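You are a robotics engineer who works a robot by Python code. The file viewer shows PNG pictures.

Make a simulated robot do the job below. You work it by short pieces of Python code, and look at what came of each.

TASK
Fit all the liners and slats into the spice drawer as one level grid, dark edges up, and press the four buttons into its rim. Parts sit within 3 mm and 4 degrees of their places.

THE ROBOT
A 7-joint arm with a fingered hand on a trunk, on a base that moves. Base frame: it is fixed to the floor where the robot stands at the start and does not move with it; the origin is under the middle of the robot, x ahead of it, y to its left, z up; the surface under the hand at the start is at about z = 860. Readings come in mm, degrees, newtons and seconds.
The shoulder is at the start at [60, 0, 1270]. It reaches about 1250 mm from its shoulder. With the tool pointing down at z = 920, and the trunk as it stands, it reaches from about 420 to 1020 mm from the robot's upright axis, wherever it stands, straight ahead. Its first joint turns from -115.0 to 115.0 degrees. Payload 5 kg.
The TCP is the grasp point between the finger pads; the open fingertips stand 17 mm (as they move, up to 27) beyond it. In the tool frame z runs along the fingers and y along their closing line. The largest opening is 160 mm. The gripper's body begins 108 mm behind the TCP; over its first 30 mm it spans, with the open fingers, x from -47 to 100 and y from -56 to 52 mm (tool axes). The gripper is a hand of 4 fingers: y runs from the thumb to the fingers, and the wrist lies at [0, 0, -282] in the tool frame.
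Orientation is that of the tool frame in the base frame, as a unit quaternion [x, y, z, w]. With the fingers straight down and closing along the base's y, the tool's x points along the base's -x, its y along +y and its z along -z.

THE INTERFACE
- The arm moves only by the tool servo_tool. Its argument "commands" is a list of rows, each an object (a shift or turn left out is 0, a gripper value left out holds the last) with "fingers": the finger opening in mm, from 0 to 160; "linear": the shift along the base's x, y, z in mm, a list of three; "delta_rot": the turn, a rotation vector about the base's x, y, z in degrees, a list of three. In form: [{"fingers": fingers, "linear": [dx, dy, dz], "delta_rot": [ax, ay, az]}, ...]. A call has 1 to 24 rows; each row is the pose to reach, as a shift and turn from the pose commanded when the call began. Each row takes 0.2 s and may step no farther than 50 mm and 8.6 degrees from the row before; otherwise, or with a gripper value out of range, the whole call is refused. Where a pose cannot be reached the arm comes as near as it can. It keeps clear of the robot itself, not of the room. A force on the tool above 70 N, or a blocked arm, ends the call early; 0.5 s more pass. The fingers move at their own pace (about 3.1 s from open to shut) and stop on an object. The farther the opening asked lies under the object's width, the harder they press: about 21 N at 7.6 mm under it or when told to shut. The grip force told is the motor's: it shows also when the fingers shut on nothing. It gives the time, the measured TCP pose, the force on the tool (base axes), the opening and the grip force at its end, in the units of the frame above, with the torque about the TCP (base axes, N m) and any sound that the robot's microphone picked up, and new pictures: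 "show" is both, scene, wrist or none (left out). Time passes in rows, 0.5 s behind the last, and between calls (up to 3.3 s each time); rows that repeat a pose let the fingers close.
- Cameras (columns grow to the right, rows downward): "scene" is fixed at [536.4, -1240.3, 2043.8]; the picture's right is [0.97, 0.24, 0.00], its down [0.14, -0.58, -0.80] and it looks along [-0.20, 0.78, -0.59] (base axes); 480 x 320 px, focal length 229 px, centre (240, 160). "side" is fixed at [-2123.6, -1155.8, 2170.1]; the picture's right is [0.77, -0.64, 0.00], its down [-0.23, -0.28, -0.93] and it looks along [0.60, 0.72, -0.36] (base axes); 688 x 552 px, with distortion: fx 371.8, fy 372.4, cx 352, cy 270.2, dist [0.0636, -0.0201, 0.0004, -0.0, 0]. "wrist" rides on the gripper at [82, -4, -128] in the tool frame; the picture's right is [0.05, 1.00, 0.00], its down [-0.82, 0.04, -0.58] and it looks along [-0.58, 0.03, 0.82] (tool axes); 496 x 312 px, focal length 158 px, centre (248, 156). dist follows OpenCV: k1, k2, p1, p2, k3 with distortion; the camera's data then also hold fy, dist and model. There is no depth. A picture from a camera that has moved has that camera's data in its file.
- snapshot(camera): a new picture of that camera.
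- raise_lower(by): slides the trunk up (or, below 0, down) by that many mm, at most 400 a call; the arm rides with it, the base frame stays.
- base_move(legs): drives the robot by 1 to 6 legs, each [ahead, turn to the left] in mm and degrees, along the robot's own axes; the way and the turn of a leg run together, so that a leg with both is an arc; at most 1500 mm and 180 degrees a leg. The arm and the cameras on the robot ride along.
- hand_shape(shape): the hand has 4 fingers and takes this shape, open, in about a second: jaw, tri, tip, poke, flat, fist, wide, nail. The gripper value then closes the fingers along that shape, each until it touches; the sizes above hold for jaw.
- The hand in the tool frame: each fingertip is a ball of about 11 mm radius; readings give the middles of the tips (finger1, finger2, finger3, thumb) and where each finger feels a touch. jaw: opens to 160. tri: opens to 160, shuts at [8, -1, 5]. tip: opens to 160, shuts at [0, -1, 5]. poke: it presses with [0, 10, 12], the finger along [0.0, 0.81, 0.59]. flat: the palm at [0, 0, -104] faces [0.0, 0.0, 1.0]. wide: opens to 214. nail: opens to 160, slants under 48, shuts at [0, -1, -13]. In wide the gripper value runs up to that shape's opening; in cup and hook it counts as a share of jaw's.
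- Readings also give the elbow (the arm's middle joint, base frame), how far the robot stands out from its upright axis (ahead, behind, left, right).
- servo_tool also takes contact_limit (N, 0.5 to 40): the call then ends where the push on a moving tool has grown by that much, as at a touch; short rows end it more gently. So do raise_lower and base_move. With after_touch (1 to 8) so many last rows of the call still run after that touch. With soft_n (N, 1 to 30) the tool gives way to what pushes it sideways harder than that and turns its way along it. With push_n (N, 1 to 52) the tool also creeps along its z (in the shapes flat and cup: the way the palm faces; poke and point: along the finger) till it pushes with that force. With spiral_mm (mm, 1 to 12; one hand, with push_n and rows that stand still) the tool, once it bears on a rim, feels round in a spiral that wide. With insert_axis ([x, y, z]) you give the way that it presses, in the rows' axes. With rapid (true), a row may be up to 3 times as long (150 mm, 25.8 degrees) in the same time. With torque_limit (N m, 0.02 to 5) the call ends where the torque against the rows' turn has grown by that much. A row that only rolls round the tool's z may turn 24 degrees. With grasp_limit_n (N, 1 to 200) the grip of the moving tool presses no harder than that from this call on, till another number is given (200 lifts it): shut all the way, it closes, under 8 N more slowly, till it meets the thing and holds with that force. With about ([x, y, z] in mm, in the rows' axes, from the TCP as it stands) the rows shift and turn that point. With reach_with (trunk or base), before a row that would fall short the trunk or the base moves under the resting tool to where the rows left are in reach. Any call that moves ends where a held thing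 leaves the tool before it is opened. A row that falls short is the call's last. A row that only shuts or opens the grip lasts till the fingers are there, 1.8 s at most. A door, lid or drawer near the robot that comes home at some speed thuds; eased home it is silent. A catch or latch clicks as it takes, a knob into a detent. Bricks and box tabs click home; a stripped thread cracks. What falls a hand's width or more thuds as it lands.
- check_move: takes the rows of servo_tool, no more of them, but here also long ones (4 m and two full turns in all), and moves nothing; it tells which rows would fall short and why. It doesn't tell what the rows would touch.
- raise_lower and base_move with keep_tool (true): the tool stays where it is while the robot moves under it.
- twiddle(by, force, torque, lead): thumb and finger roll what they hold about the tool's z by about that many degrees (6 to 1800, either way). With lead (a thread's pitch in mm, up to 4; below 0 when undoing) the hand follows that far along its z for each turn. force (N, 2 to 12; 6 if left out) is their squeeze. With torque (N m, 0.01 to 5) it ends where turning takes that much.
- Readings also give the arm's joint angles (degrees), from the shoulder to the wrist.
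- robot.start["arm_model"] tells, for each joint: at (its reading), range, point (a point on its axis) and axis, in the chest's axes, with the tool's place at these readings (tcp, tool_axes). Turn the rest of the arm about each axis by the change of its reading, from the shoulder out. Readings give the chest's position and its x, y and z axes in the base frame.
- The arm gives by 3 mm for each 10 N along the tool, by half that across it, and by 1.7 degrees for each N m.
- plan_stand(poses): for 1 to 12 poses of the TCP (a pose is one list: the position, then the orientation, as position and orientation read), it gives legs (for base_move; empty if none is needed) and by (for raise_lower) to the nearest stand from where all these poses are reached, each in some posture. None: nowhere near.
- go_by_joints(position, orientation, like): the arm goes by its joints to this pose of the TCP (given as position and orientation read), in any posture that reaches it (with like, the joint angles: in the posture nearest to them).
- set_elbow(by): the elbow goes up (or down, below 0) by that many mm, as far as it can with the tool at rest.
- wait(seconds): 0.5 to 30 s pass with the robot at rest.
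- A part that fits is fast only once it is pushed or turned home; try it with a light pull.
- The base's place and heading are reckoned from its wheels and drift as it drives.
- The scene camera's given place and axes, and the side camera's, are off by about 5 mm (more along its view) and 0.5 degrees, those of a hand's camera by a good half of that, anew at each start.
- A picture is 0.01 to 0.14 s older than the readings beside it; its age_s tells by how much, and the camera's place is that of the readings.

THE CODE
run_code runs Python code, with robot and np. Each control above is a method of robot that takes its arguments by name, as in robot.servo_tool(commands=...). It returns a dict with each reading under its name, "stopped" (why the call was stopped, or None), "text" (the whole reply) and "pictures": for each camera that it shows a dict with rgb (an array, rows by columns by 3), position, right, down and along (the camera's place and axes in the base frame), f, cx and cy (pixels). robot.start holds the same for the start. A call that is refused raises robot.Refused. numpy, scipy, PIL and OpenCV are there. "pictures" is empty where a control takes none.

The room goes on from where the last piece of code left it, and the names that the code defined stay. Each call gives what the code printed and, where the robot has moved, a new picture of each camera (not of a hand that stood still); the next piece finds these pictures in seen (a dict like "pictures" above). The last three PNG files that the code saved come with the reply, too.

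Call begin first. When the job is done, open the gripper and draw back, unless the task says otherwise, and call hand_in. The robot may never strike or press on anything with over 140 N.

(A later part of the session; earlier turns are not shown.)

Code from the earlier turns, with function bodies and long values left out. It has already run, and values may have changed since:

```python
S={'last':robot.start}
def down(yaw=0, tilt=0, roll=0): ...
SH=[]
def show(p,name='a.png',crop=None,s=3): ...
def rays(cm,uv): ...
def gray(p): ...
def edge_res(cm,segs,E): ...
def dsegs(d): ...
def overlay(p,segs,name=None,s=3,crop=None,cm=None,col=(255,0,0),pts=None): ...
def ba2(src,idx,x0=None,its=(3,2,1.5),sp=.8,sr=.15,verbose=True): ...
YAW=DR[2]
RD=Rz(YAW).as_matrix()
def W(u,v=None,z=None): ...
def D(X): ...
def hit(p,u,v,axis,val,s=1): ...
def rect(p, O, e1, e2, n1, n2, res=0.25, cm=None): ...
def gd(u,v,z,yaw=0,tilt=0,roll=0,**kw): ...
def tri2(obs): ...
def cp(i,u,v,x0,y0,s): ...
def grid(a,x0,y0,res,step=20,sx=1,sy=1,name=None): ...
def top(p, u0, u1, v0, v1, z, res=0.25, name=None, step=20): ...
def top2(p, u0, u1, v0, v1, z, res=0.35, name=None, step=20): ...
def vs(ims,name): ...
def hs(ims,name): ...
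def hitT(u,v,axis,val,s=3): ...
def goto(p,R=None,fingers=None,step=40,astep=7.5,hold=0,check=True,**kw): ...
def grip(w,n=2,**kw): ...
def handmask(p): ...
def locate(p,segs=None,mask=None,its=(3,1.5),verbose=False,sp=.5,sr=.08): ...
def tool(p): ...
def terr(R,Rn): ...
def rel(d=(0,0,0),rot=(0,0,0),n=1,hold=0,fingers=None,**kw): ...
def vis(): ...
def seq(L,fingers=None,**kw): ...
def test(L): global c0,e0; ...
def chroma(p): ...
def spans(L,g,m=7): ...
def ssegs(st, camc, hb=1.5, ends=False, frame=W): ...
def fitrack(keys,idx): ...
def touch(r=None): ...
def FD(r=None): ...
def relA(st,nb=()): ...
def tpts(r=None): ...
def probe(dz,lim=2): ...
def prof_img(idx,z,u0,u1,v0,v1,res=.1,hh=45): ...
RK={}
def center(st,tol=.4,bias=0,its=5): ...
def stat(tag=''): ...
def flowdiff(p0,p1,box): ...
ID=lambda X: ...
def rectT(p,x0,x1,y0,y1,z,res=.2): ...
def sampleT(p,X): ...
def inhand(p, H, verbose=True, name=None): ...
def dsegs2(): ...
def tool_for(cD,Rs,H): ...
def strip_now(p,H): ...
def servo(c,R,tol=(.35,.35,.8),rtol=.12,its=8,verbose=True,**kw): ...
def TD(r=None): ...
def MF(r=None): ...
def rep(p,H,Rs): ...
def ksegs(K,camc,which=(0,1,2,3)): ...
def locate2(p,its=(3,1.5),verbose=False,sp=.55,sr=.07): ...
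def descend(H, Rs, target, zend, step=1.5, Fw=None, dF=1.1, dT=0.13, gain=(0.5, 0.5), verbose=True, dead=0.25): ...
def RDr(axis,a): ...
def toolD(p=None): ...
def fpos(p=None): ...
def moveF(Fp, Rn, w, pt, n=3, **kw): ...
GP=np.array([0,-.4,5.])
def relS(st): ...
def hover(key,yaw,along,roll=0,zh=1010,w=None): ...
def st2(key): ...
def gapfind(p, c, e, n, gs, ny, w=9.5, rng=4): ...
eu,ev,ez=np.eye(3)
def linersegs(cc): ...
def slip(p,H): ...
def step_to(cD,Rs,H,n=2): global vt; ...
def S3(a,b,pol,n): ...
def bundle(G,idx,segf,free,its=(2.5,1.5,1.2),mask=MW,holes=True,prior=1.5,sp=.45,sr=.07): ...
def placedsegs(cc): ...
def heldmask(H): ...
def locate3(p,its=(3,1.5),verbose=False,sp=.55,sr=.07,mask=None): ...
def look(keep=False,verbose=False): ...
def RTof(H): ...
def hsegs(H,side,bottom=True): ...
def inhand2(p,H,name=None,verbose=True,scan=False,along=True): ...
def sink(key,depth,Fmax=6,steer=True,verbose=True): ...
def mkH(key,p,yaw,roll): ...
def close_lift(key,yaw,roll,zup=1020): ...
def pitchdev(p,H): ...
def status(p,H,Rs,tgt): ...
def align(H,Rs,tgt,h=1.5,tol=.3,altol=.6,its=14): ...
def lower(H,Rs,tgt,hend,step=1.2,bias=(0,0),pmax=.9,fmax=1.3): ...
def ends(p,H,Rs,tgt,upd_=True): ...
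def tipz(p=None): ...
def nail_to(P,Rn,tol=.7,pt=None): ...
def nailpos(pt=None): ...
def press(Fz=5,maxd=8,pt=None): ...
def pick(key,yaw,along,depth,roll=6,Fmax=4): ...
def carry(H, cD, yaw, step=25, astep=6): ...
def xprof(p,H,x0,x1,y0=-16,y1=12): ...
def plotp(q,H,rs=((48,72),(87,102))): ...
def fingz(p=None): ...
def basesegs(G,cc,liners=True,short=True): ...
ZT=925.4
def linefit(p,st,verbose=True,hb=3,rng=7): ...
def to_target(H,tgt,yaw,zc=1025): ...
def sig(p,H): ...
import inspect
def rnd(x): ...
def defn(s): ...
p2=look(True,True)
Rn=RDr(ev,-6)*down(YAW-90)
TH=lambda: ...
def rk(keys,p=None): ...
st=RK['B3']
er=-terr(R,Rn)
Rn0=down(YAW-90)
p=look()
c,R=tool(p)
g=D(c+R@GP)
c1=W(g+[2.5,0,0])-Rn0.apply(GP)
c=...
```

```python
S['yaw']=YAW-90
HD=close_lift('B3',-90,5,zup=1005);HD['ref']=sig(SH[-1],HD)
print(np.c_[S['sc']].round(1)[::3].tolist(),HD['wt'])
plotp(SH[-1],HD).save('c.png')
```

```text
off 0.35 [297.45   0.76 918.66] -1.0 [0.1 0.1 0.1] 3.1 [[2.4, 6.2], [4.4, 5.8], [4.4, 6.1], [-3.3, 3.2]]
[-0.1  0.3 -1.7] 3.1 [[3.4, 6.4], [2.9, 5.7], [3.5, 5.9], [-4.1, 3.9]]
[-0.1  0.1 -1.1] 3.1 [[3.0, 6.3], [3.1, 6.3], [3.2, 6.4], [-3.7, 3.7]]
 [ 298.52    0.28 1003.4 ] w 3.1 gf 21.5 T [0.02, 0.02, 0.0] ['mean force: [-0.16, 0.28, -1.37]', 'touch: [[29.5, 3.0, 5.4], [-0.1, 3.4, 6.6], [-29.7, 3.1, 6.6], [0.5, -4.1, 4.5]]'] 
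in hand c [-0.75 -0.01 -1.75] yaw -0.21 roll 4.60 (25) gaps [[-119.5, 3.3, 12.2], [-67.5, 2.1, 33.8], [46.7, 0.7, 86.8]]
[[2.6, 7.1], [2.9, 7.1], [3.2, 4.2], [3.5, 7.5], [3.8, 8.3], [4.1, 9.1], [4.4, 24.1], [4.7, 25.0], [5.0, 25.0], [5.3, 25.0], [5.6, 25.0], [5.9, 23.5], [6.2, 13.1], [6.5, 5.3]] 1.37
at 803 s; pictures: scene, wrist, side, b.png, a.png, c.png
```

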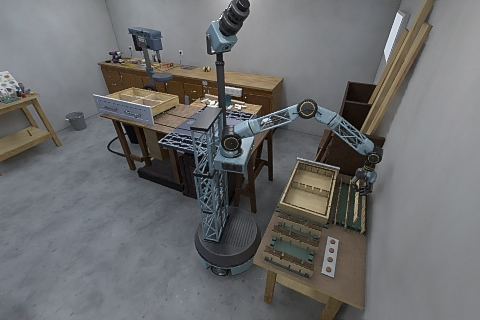

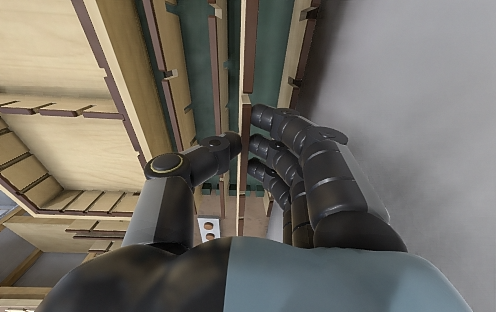

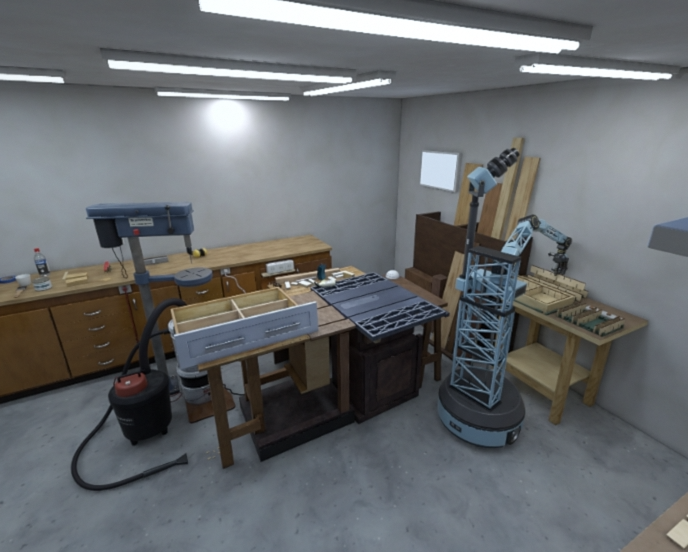

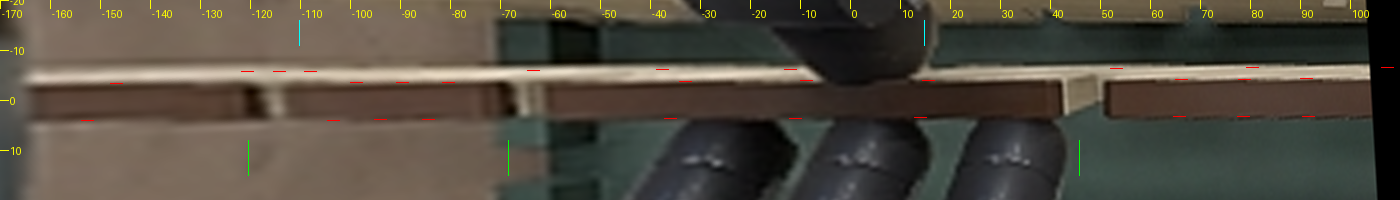

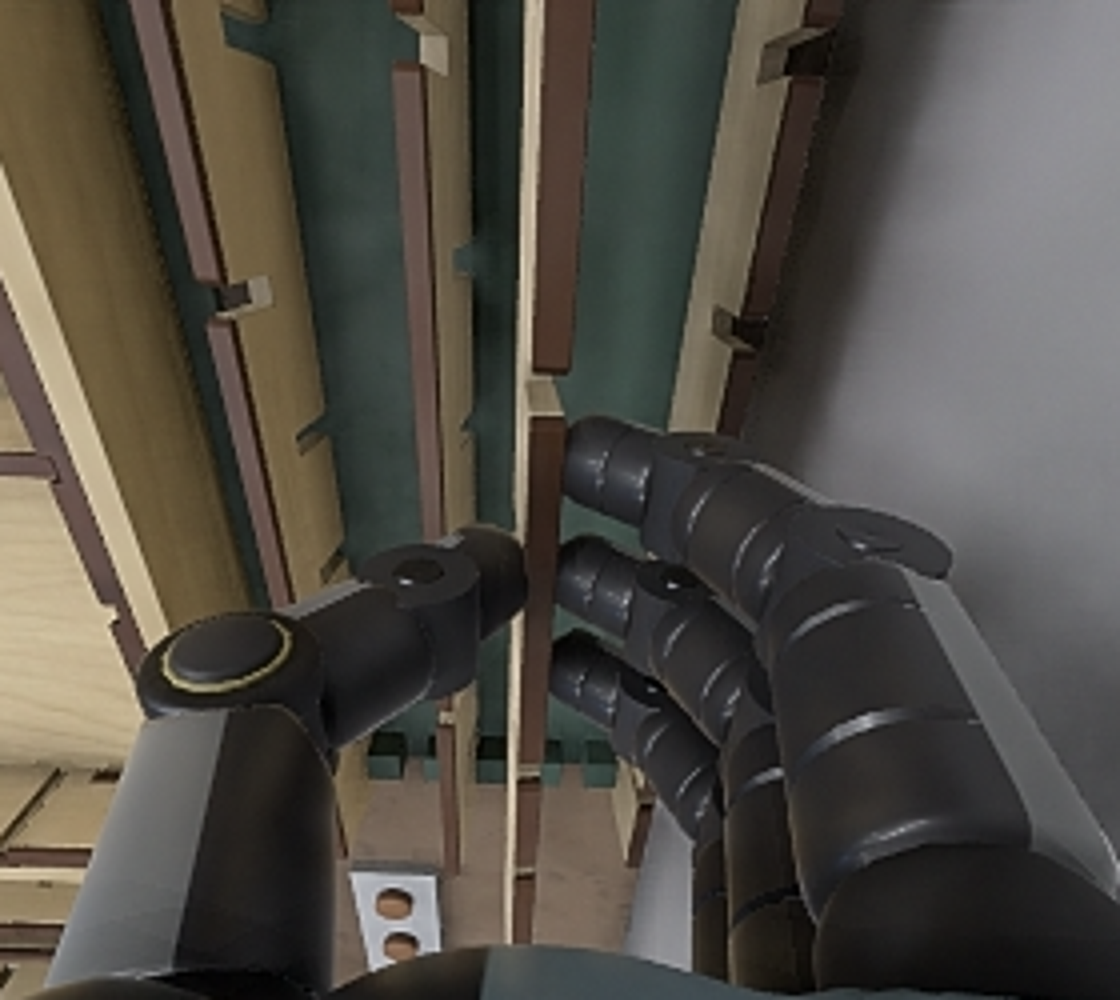

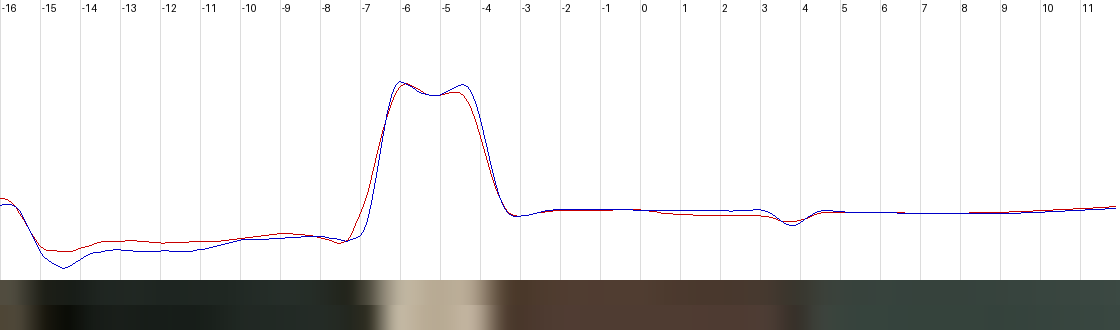

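```python
s_=inspect.getsource(inhand2)
s_=s_.replace("sc.append(np.mean(np.minimum(np.abs(ndi.uniform_filter1d(d,9)),25)))","sc.append(np.mean(np.sqrt(np.abs(ndi.uniform_filter1d(d,9))))**2)")
s_=s_.replace("valid=np.abs(H['roll']+rr)>4.6","valid=np.abs(H['roll']+rr)>4.2")
s_=s_.replace("H=mk([*x[:2],rr[k] if sc[k]>3 else 0])","w_=np.clip(sc-.6*sc[k],0,None)*(np.abs(rr-rr[k])<.85);H=mk([*x[:2],(w_@rr)/w_.sum() if sc[k]>3 else 0])")
defn(s_)
p=look();HD=inhand2(p,HD);S['H']=HD
Rs=down(YAW-90)
c,R=tool_for([231.4,0,1003],Rs,HD);goto(c,R,step=15,hold=1)
p=servo(*tool_for([231.4,0,955],Rs,HD),tol=(.6,1,1),rtol=.3,contact_limit=3)
e,c,R,F,T,pd=status(p,HD,Rs,(231.4,0));show(p,'a.png',(110,0,390,250),4)
```

```text
in hand c [-0.75 -0.02 -1.75] yaw -0.22 roll 5.14 (115) gaps [[-119.5, 3.3, 14.4], [-67.5, 2.2, 36.3], [46.7, 0.7, 95.2]]
servo its 1 err [-0.45 -0.61  0.32] [ 0.11 -0.22 -0.11]
lat  0.18  0.55 al  0.57 h -36.9 -36.1 | top 954.7 rot [ 0.53 -0.11 -0.05] | F -0.4 -0.4 up  0.2 Tp -0.01 Ty -0.02 | pit 0.2(0.9) yaw -0.16 roll 5.5(87)
at 808 s; pictures: scene, wrist, side, a.png
```

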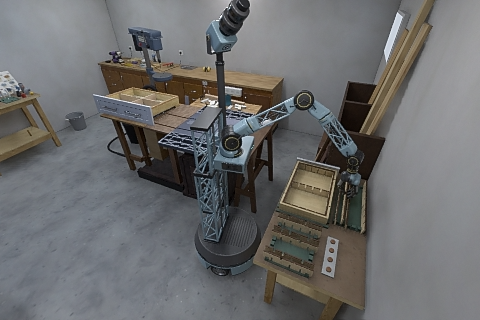

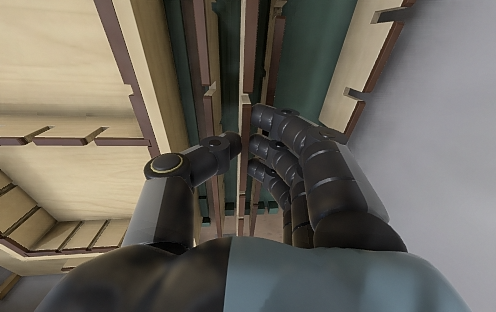

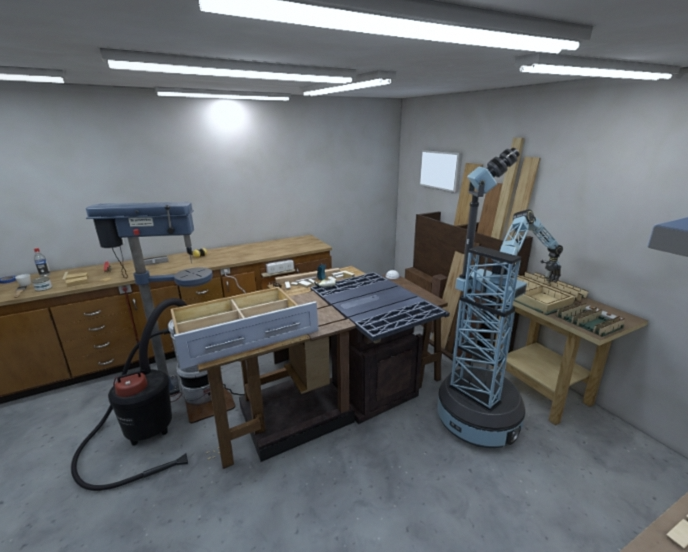

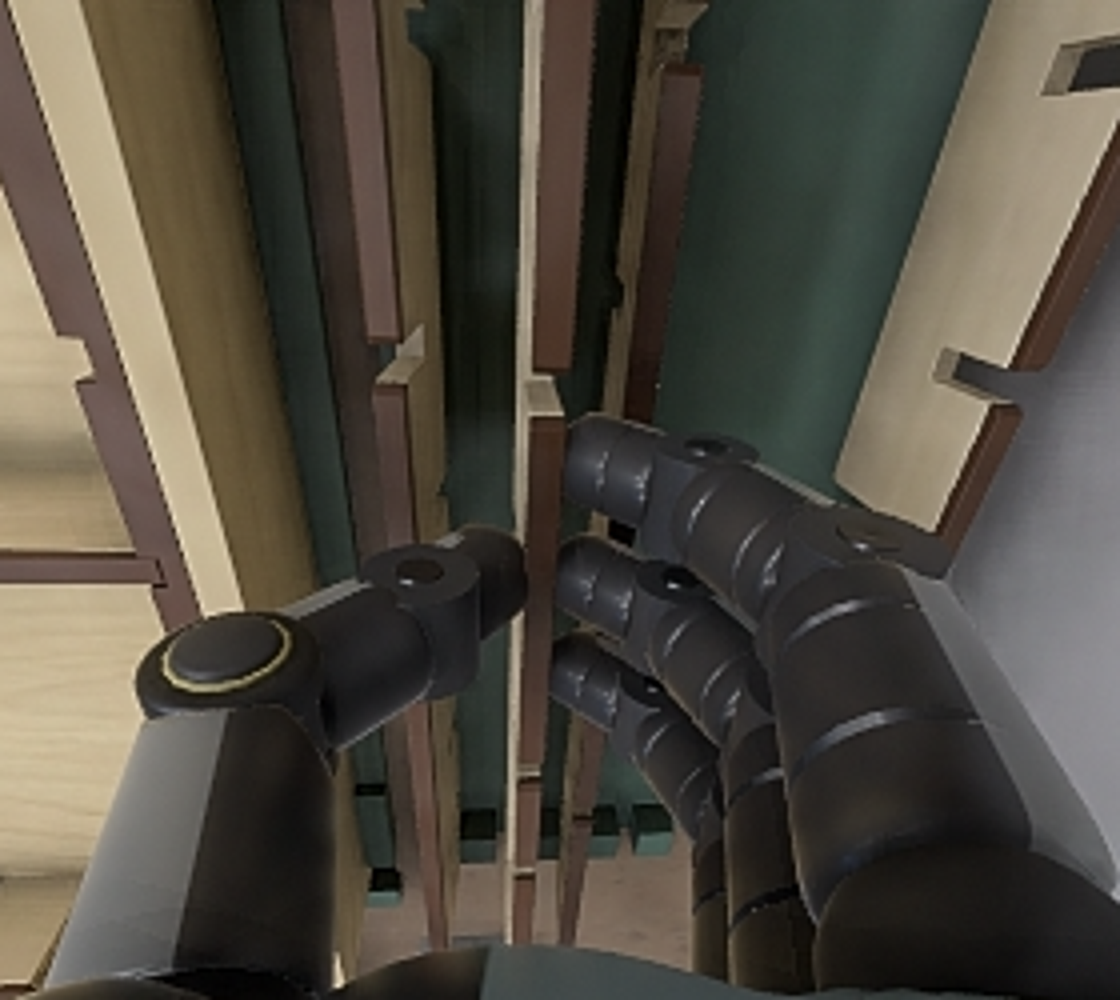

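```python
for k in range(14):
    dz=min(3,c[2]-924.6)
    if dz<.4: break
    r=rel((-e[:,0].mean()*.4,0,-dz),n=2,hold=3);p=look();e,c,R,F,T,pd=status(p,HD,Rs,(231.4,0))
    if HD['wt']-F[2]>2 or abs(pd)>1.2: break
print(tpts(),rk(['B0','B2'],p));show(p,'a.png',(110,0,390,250),4)
```

```text
lat -0.10  0.70 al -0.20 h -40.0 -39.4 | top 951.5 rot [ 0.6  -0.07 -0.1 ] | F -0.2  0.2 up -0.0 Tp  0.04 Ty  0.01 | pit 0.2(0.9) yaw -0.20 roll 5.5(82)
lat -0.54  0.06 al  0.82 h -41.9 -41.4 | top 949.6 rot [ 0.48 -0.05 -0.07] | F -0.1  0.0 up -0.1 Tp -0.04 Ty  0.00 | pit 0.2(0.9) yaw -0.20 roll 5.5(78)
lat  0.08  0.27 al  0.30 h -45.0 -44.5 | top 946.5 rot [ 0.51 -0.05 -0.02] | F -0.5  0.3 up  0.2 Tp -0.03 Ty  0.01 | pit 0.2(0.9) yaw -0.20 roll 5.5(73)
lat -0.33  0.06 al  0.31 h -48.1 -47.4 | top 943.5 rot [ 0.49 -0.08 -0.05] | F -0.0 -0.0 up -0.5 Tp  0.00 Ty  0.00 | pit 0.2(0.9) yaw -0.21 roll 5.5(69)
lat -0.24  0.41 al  0.71 h -51.2 -50.4 | top 940.4 rot [ 0.53 -0.09 -0.08] | F  0.3  0.3 up -0.3 Tp  0.01 Ty  0.00 | pit 0.2(0.9) yaw -0.21 roll 5.5(66)
lat -0.09  0.37 al -0.06 h -53.5 -52.7 | top 938.1 rot [ 0.44 -0.11 -0.06] | F -0.4  0.0 up  0.1 Tp -0.00 Ty  0.02 | pit 0.2(0.9) yaw -0.21 roll 5.4(60)
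lat  0.03  0.63 al  0.12 h -56.6 -56.2 | top 934.8 rot [ 0.48 -0.06 -0.07] | F -0.2 -0.0 up  0.2 Tp  0.01 Ty -0.01 | pit 0.0(0.9) yaw -0.21 roll 5.4(52)
lat -0.18  0.56 al -0.09 h -59.2 -58.1 | top 932.6 rot [ 0.33 -0.14 -0.09] | F -0.4 -0.9 up  1.9 Tp -0.01 Ty  0.02 | pit 0.2(0.9) yaw -0.24 roll 5.4(50)
lat -0.68  0.69 al  0.42 h -62.7 -61.4 | top 929.2 rot [ 0.16 -0.16 -0.17] | F  0.1 -1.0 up  1.7 Tp -0.00 Ty  0.00 | pit 0.3(0.9) yaw -0.29 roll 5.4(42)
lat -0.52  0.76 al  0.61 h -63.1 -61.8 | top 928.8 rot [-0.12 -0.16 -0.16] | F -0.2 -1.9 up  7.0 Tp  0.01 Ty  0.00 | pit 0.3(0.9) yaw -0.28 roll 5.4(44)
[[29.2, 8.9, 5.3], [0.2, 9.3, 5.1], [-29.7, 10.1, 5.5], [0.2, -7.7, 4.6]] [np.float64(196.6), np.float64(265.2)]
at 819 s; pictures: scene, wrist, side, a.png
```

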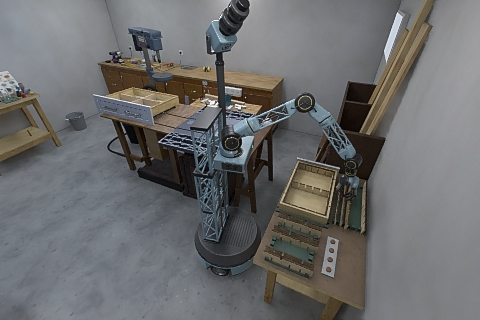

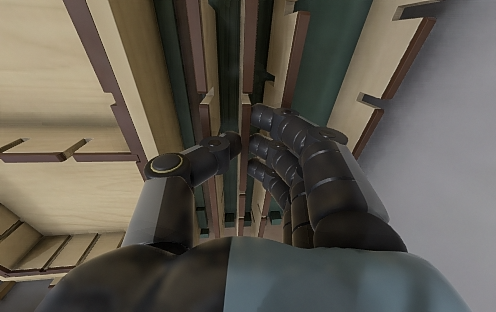

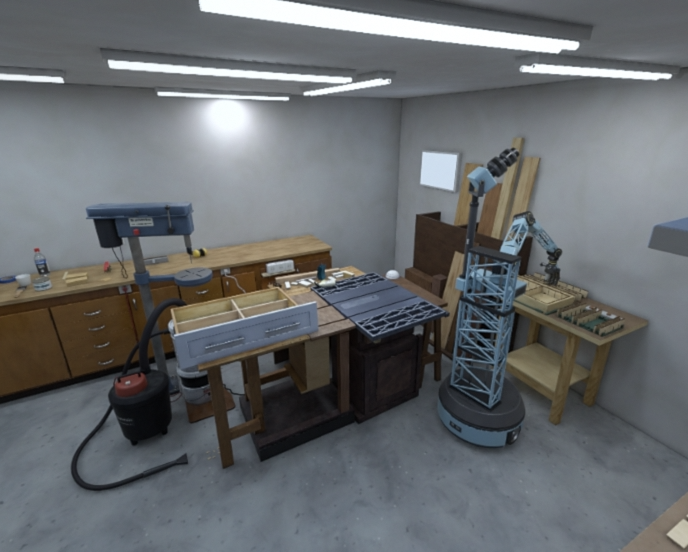

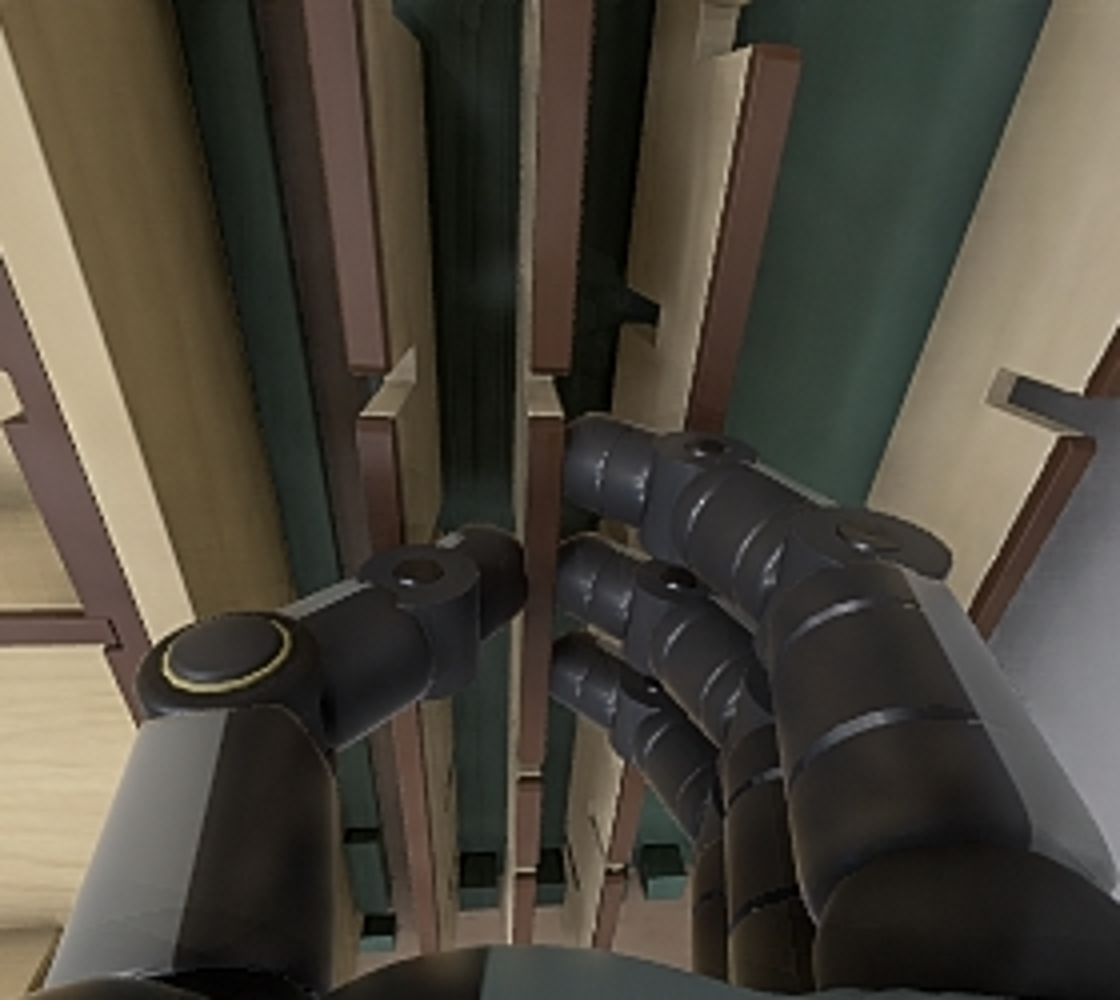

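```python
rel((0,0,.8),hold=1);grip(9.5,3);S['H']=None;stat()
rel((0,0,8),n=4,hold=1);stat();rel((0,0,40),n=5,hold=1)
RK['B3']['c'][0]=231.4
p=look();print(rk(['B0','B3','B2','B5'],p));show(p,'a.png',(110,0,390,250),4)
```

```text
[233.59   1.79 929.6 ] w 11.5 gf 6.0 T [-0.04, -0.02, 0.0] ['mean force: [-0.53, -0.05, 2.61]', 'touch: [[30.3, 20.0, 5.0], [-0.2, 20.4, 4.8], [-29.6, 22.2, 4.8], [0.3, -18.7, 0.6]]'] 
 [231.22   1.42 932.5 ] w 8.6 gf 0.0 T [-0.02, -0.02, 0.01] [] stopped in row 5: the held thing left the tool; the commanded pose is now the measured one
[np.float64(196.3), np.float64(231.9), np.float64(265.2), np.float64(356.7)]
at 825 s; pictures: scene, wrist, side, a.png
```

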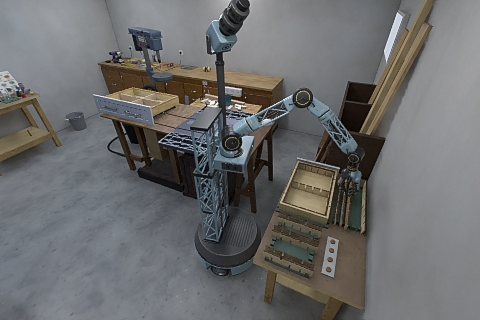

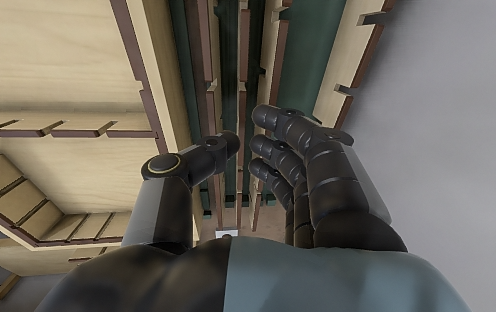

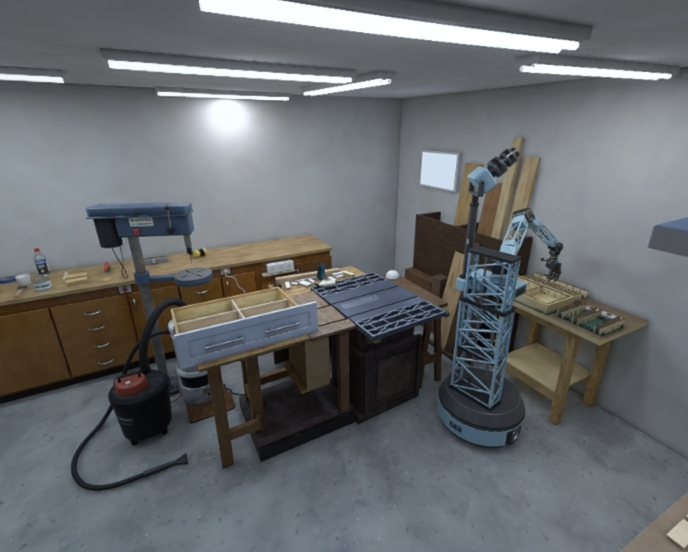

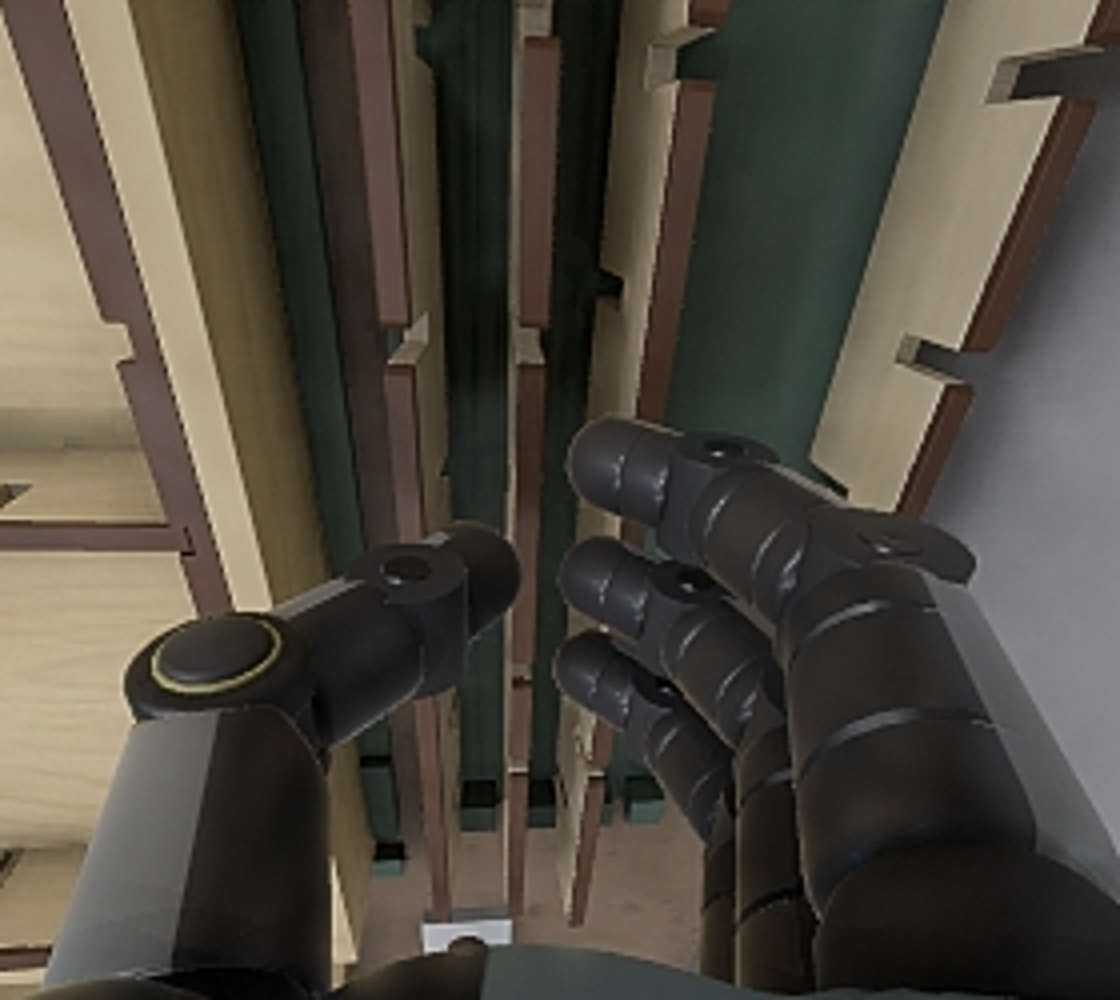

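```python
def FB(): return np.array(S['last']['fingertips'][1],float)
def outline(p=None):
    c,R=toolD(p);w=S['last']['grip_width']
    f=lambda y,z:c+R@[0,y,z]
    return dict(fb=(c+R@FB()).round(1).tolist(),tb=(c+R@np.array(S['last']['fingertips'][3])).round(1).tolist(),DIP=round(f(31.5+w/2,-10)[0]+11.5,1),PIP=round(f(49+.4*w,-48)[0]+12,1))
grip(15,3)
Rw=RDr(ev,-27)*down(YAW-90)
goto(W(330,0,1010)-Rw.apply(FB()),Rw,step=20,hold=1);print(S['last']['joint angles'],S['last']['elbow'])
nail_to([355,0,960],Rw,pt=FB());p=look(verbose=True);print(outline(p),rk(['B5'],p))
show(p,'a.png',None,2)
pp=[hit(p2,545,430,2,860,2),hit(p2,560,350,2,860,2)];print(pp)
```

```text
[-18.2, 51.3, -27.3, 89.2, 41.4, 20.6, -19.9] [576.3, 109.8, 1549.0]
locate n 32 0 0 dv [-0.54  0.07  0.46 -0.01  0.03 -0.01] sd [0.65 0.56 0.72 0.07 0.08 0.07] mad 0.27
{'fb': [355.5, -0.1, 959.3], 'tb': [320.7, -0.9, 944.2], 'DIP': np.float64(377.7), 'PIP': np.float64(375.1)} [np.float64(358.2)]
[array([ 388.2 , -628.52,  860.  ]), array([ 381.13, -429.67,  860.  ])]
at 830 s; pictures: scene, wrist, side, a.png
```

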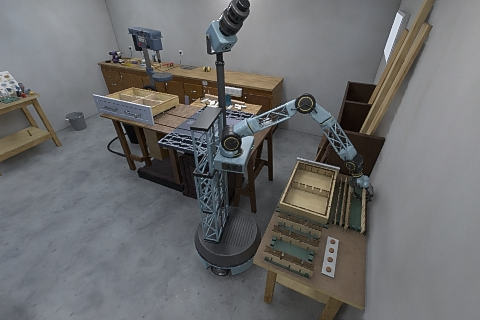

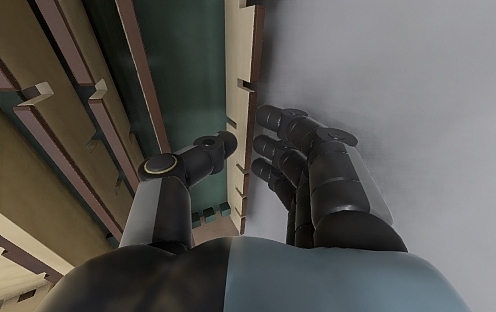

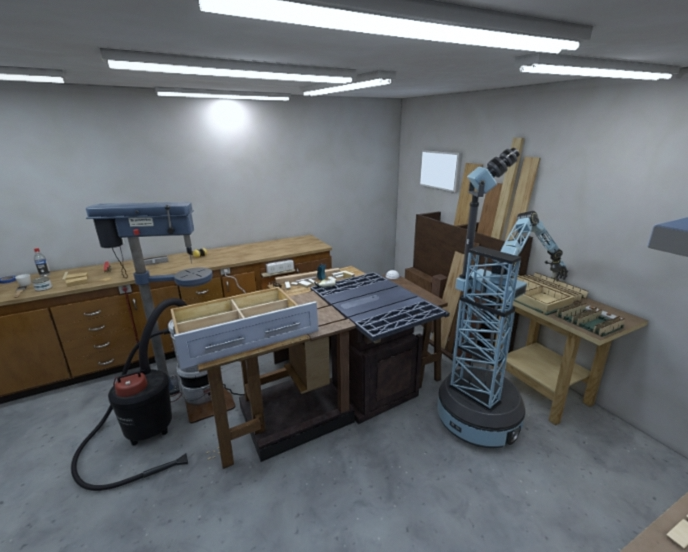

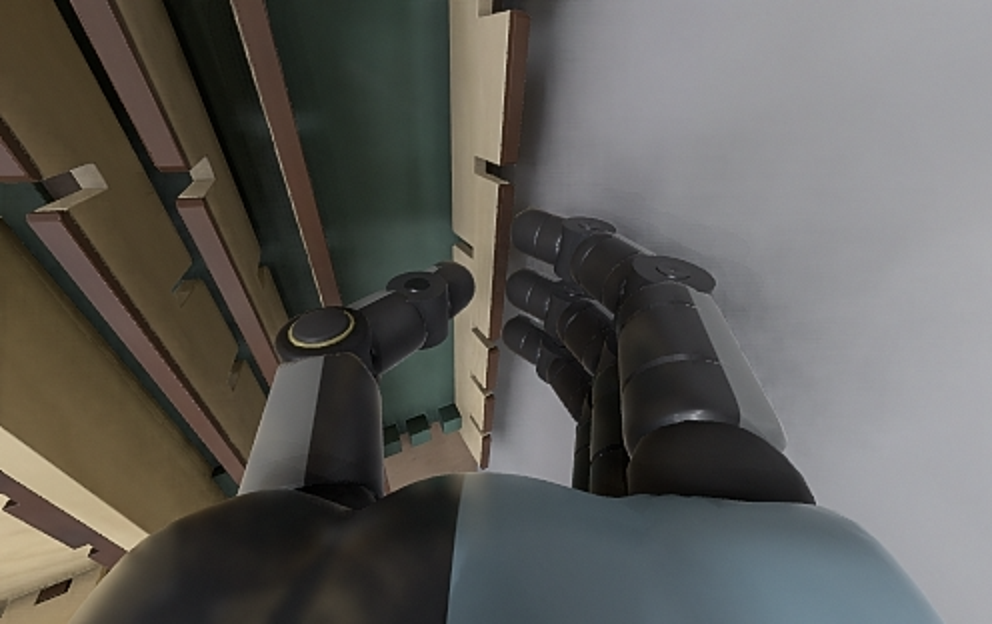

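```python
r=rel((0,0,-16),n=4,hold=1,contact_limit=2);print(r['stopped'],outline())
for k in range(6):
    r=rel((1.8,0,0),n=2,hold=2,contact_limit=2);o=outline();print(r['stopped'],o,MF().round(1),tpts())
    if r['stopped'] or MF()[0]<-1.2 or o['fb'][0]>365.5: break
p=look();show(p,'a.png',(110,0,390,250),4)
```

```text
None {'fb': [354.3, -0.5, 942.4], 'tb': [319.4, -1.2, 927.3], 'DIP': np.float64(376.4), 'PIP': np.float64(373.8)}
None {'fb': [356.4, 1.2, 943.5], 'tb': [321.5, 0.5, 928.4], 'DIP': np.float64(378.5), 'PIP': np.float64(376.0)} [ 0.  -0.1  0.3] [None, None, None, None]
None {'fb': [358.2, -0.2, 942.7], 'tb': [323.3, -0.9, 927.6], 'DIP': np.float64(380.3), 'PIP': np.float64(377.8)} [-0.1 -0.1 -0.2] [None, None, None, None]
None {'fb': [360.2, 1.2, 942.9], 'tb': [325.3, 0.5, 927.8], 'DIP': np.float64(382.3), 'PIP': np.float64(379.8)} [0.  0.1 0.5] [None, None, None, None]
None {'fb': [361.4, 0.9, 942.9], 'tb': [326.6, 0.3, 927.8], 'DIP': np.float64(383.6), 'PIP': np.float64(381.0)} [ 0.  -0.1 -0.4] [None, None, None, None]
None {'fb': [362.5, -0.8, 942.2], 'tb': [327.6, -1.5, 927.1], 'DIP': np.float64(384.6), 'PIP': np.float64(382.1)} [-0.1 -0.4  0.1] [None, None, None, None]
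None {'fb': [365.5, 0.0, 943.3], 'tb': [330.6, -0.7, 928.2], 'DIP': np.float64(387.6), 'PIP': np.float64(385.1)} [-0.4 -0.1 -0. ] [None, None, None, None]
at 838 s; pictures: scene, wrist, side, a.png
```

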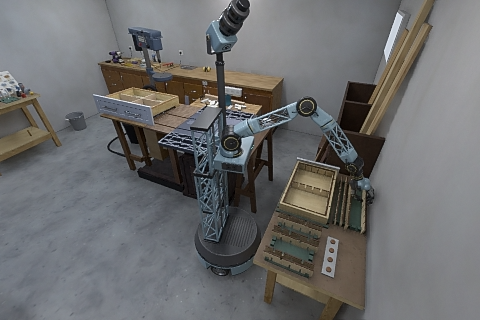

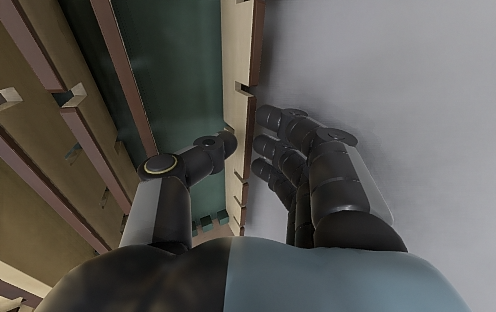

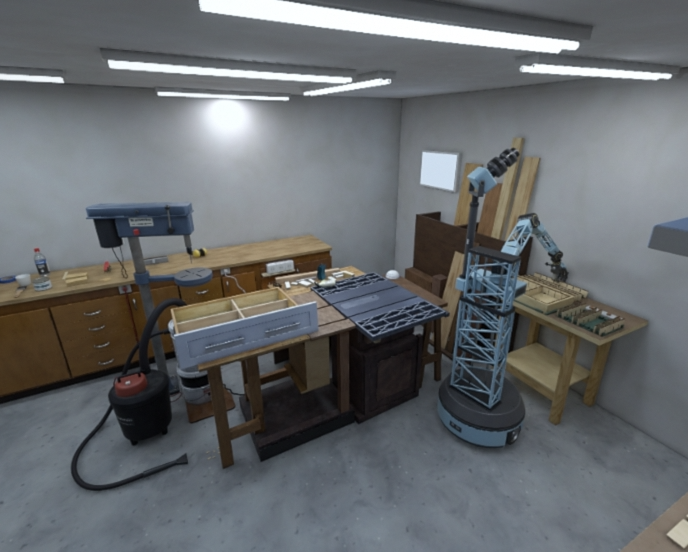

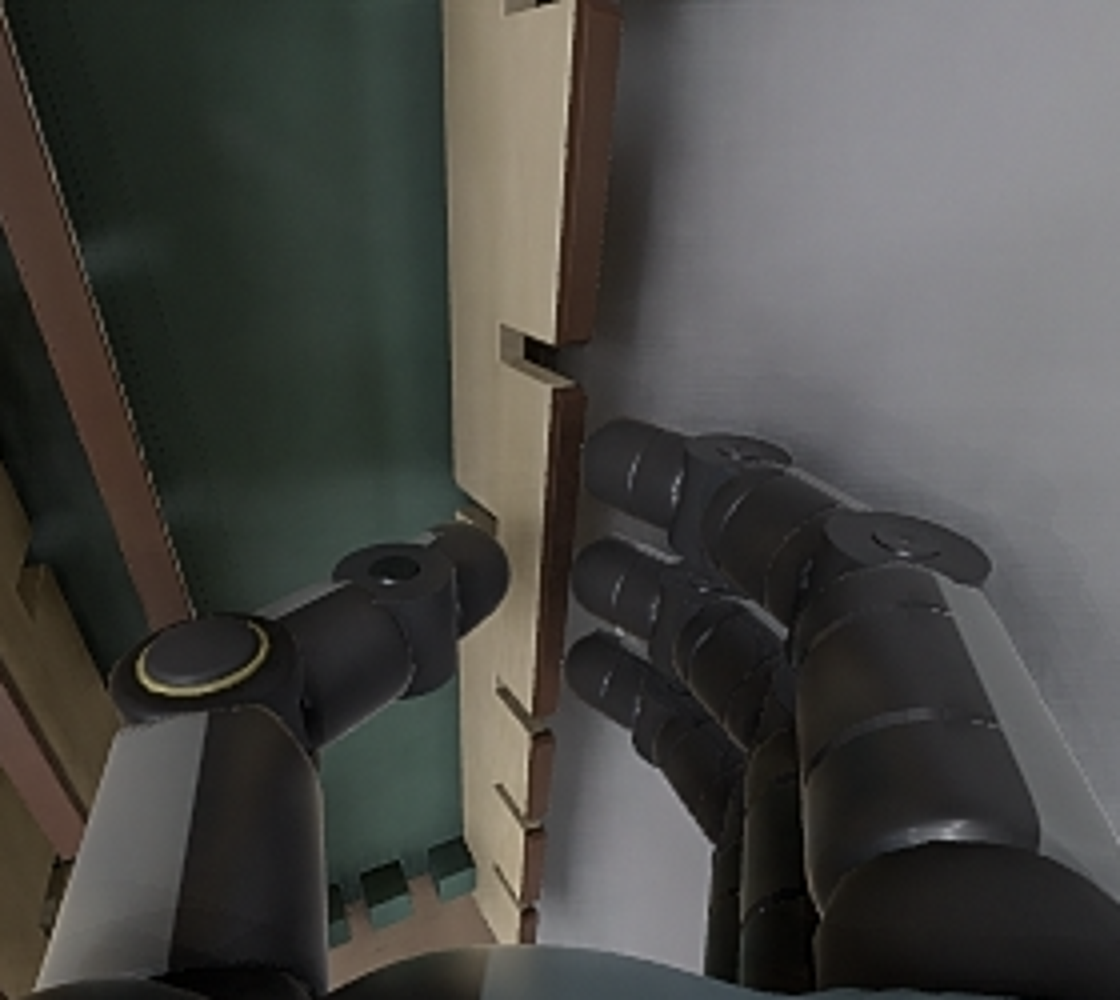

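```python
r=rel((1.5,0,0),n=2,hold=2,contact_limit=2);print(r['stopped'],outline(),MF().round(1),tpts())
if not r['stopped'] and MF()[0]>-1.2:
  for k in range(14):
    r=rel((0,0,-1.5),hold=2);p=look();o=outline(p);print(o['fb'],o['DIP'],rk(['B5','B2'],p),MF().round(1),[t and t[1:] for t in tpts()])
    if np.linalg.norm(MF())>2.5 or o['fb'][2]<924: break
show(p,'a.png',(110,0,390,250),4)
```

```text
None {'fb': [366.9, -0.5, 943.1], 'tb': [332.0, -1.2, 928.0], 'DIP': np.float64(389.0), 'PIP': np.float64(386.4)} [-0.3 -0.4 -0.2] [None, None, None, None]
[366.8, 0.2, 941.2] 389.0 [np.float64(357.9), np.float64(267.2)] [-0.1 -0.5 -0.3] [None, None, None, None]
[366.5, 0.3, 939.7] 388.7 [np.float64(357.5), np.float64(267.0)] [-0.   0.2 -0.3] [None, None, None, None]
[367.0, -0.2, 938.5] 389.1 [np.float64(357.8), np.float64(267.2)] [ 0.1  0.1 -0.3] [None, None, None, None]
[367.0, 0.7, 936.7] 389.1 [np.float64(357.5), np.float64(267.1)] [-0.2 -0.1  0.4] [None, None, None, None]
[367.8, 0.1, 936.0] 389.9 [np.float64(358.2), np.float64(267.8)] [ 0.2 -0.2  0.6] [[11.1, 12.7], [9.8, 13.0], None, None]
[367.5, 0.8, 934.9] 389.7 [np.float64(357.7), np.float64(267.3)] [0.2 0.4 3.2] [[11.2, 11.9], [10.7, 12.4], [9.6, 12.2], None]
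at 843 s; pictures: scene, wrist, side, a.png
```

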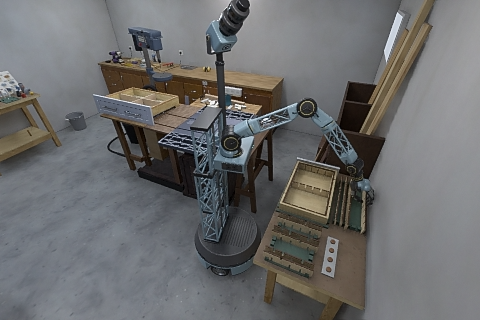

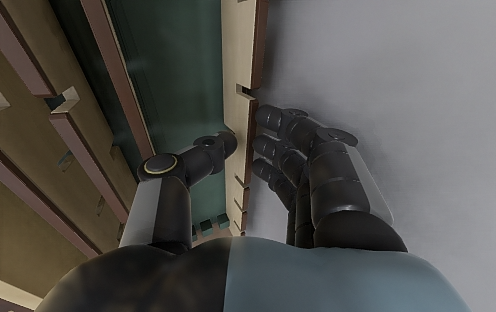

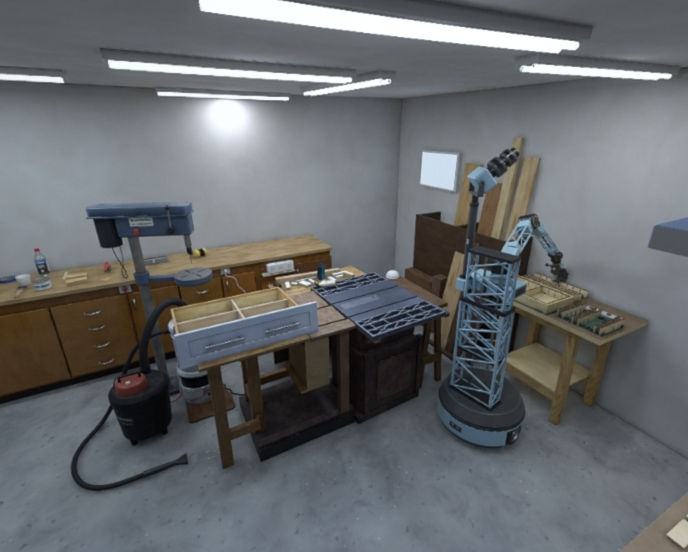

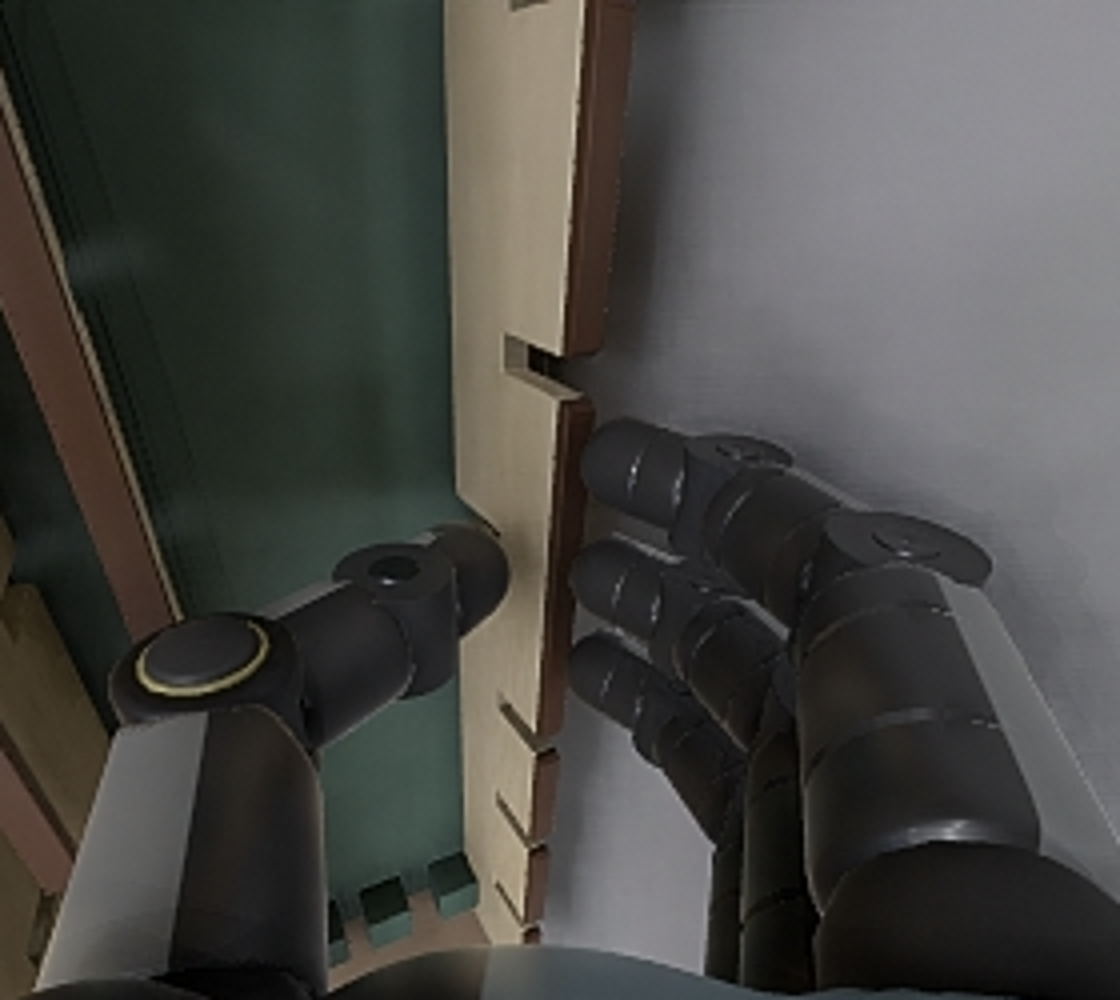

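```python
for k in range(5):
    r=rel((-1.6,0,(0.3 if MF()[2]>3 else -0.4 if MF()[2]<1 else 0)),hold=2);p=look();o=outline(p);print(o['fb'],o['DIP'],rk(['B5','B2'],p),MF().round(1),[t and t[1:] for t in tpts()])
    if MF()[0]>2.5: break
r=rel((0,0,3),n=2,hold=2);p=look();o=outline(p);print(o['fb'],rk(['B5'],p))
show(p,'a.png',(110,0,390,250),4)
```

```text
[366.8, 0.8, 934.5] 389.2 [np.float64(354.0), np.float64(268.0)] [0.1 0.1 0.5] [None, None, None, None]
[364.4, 0.6, 933.3] 386.7 [np.float64(351.4), np.float64(266.9)] [0.6 0.4 1.4] [[8.3, 8.2], [8.5, 8.7], None, None]
[362.7, 0.3, 933.5] 384.8 [np.float64(349.9), np.float64(267.0)] [0.9 0.2 0.4] [[9.4, 7.7], [7.9, 7.5], None, None]
[362.8, -0.0, 933.1] 384.0 [np.float64(350.1), np.float64(267.3)] [1.9 0.2 0.9] [[10.1, 9.2], [8.8, 9.8], [9.5, 9.1], None]
[361.5, -1.7, 933.7] 382.3 [np.float64(349.7), np.float64(267.1)] [ 4.  -0.2  1.7] [[10.2, 10.8], [9.8, 10.0], [10.6, 10.1], None]
[357.7, -0.4, 935.4] [np.float64(350.0)]
at 848 s; pictures: scene, wrist, side, a.png
```

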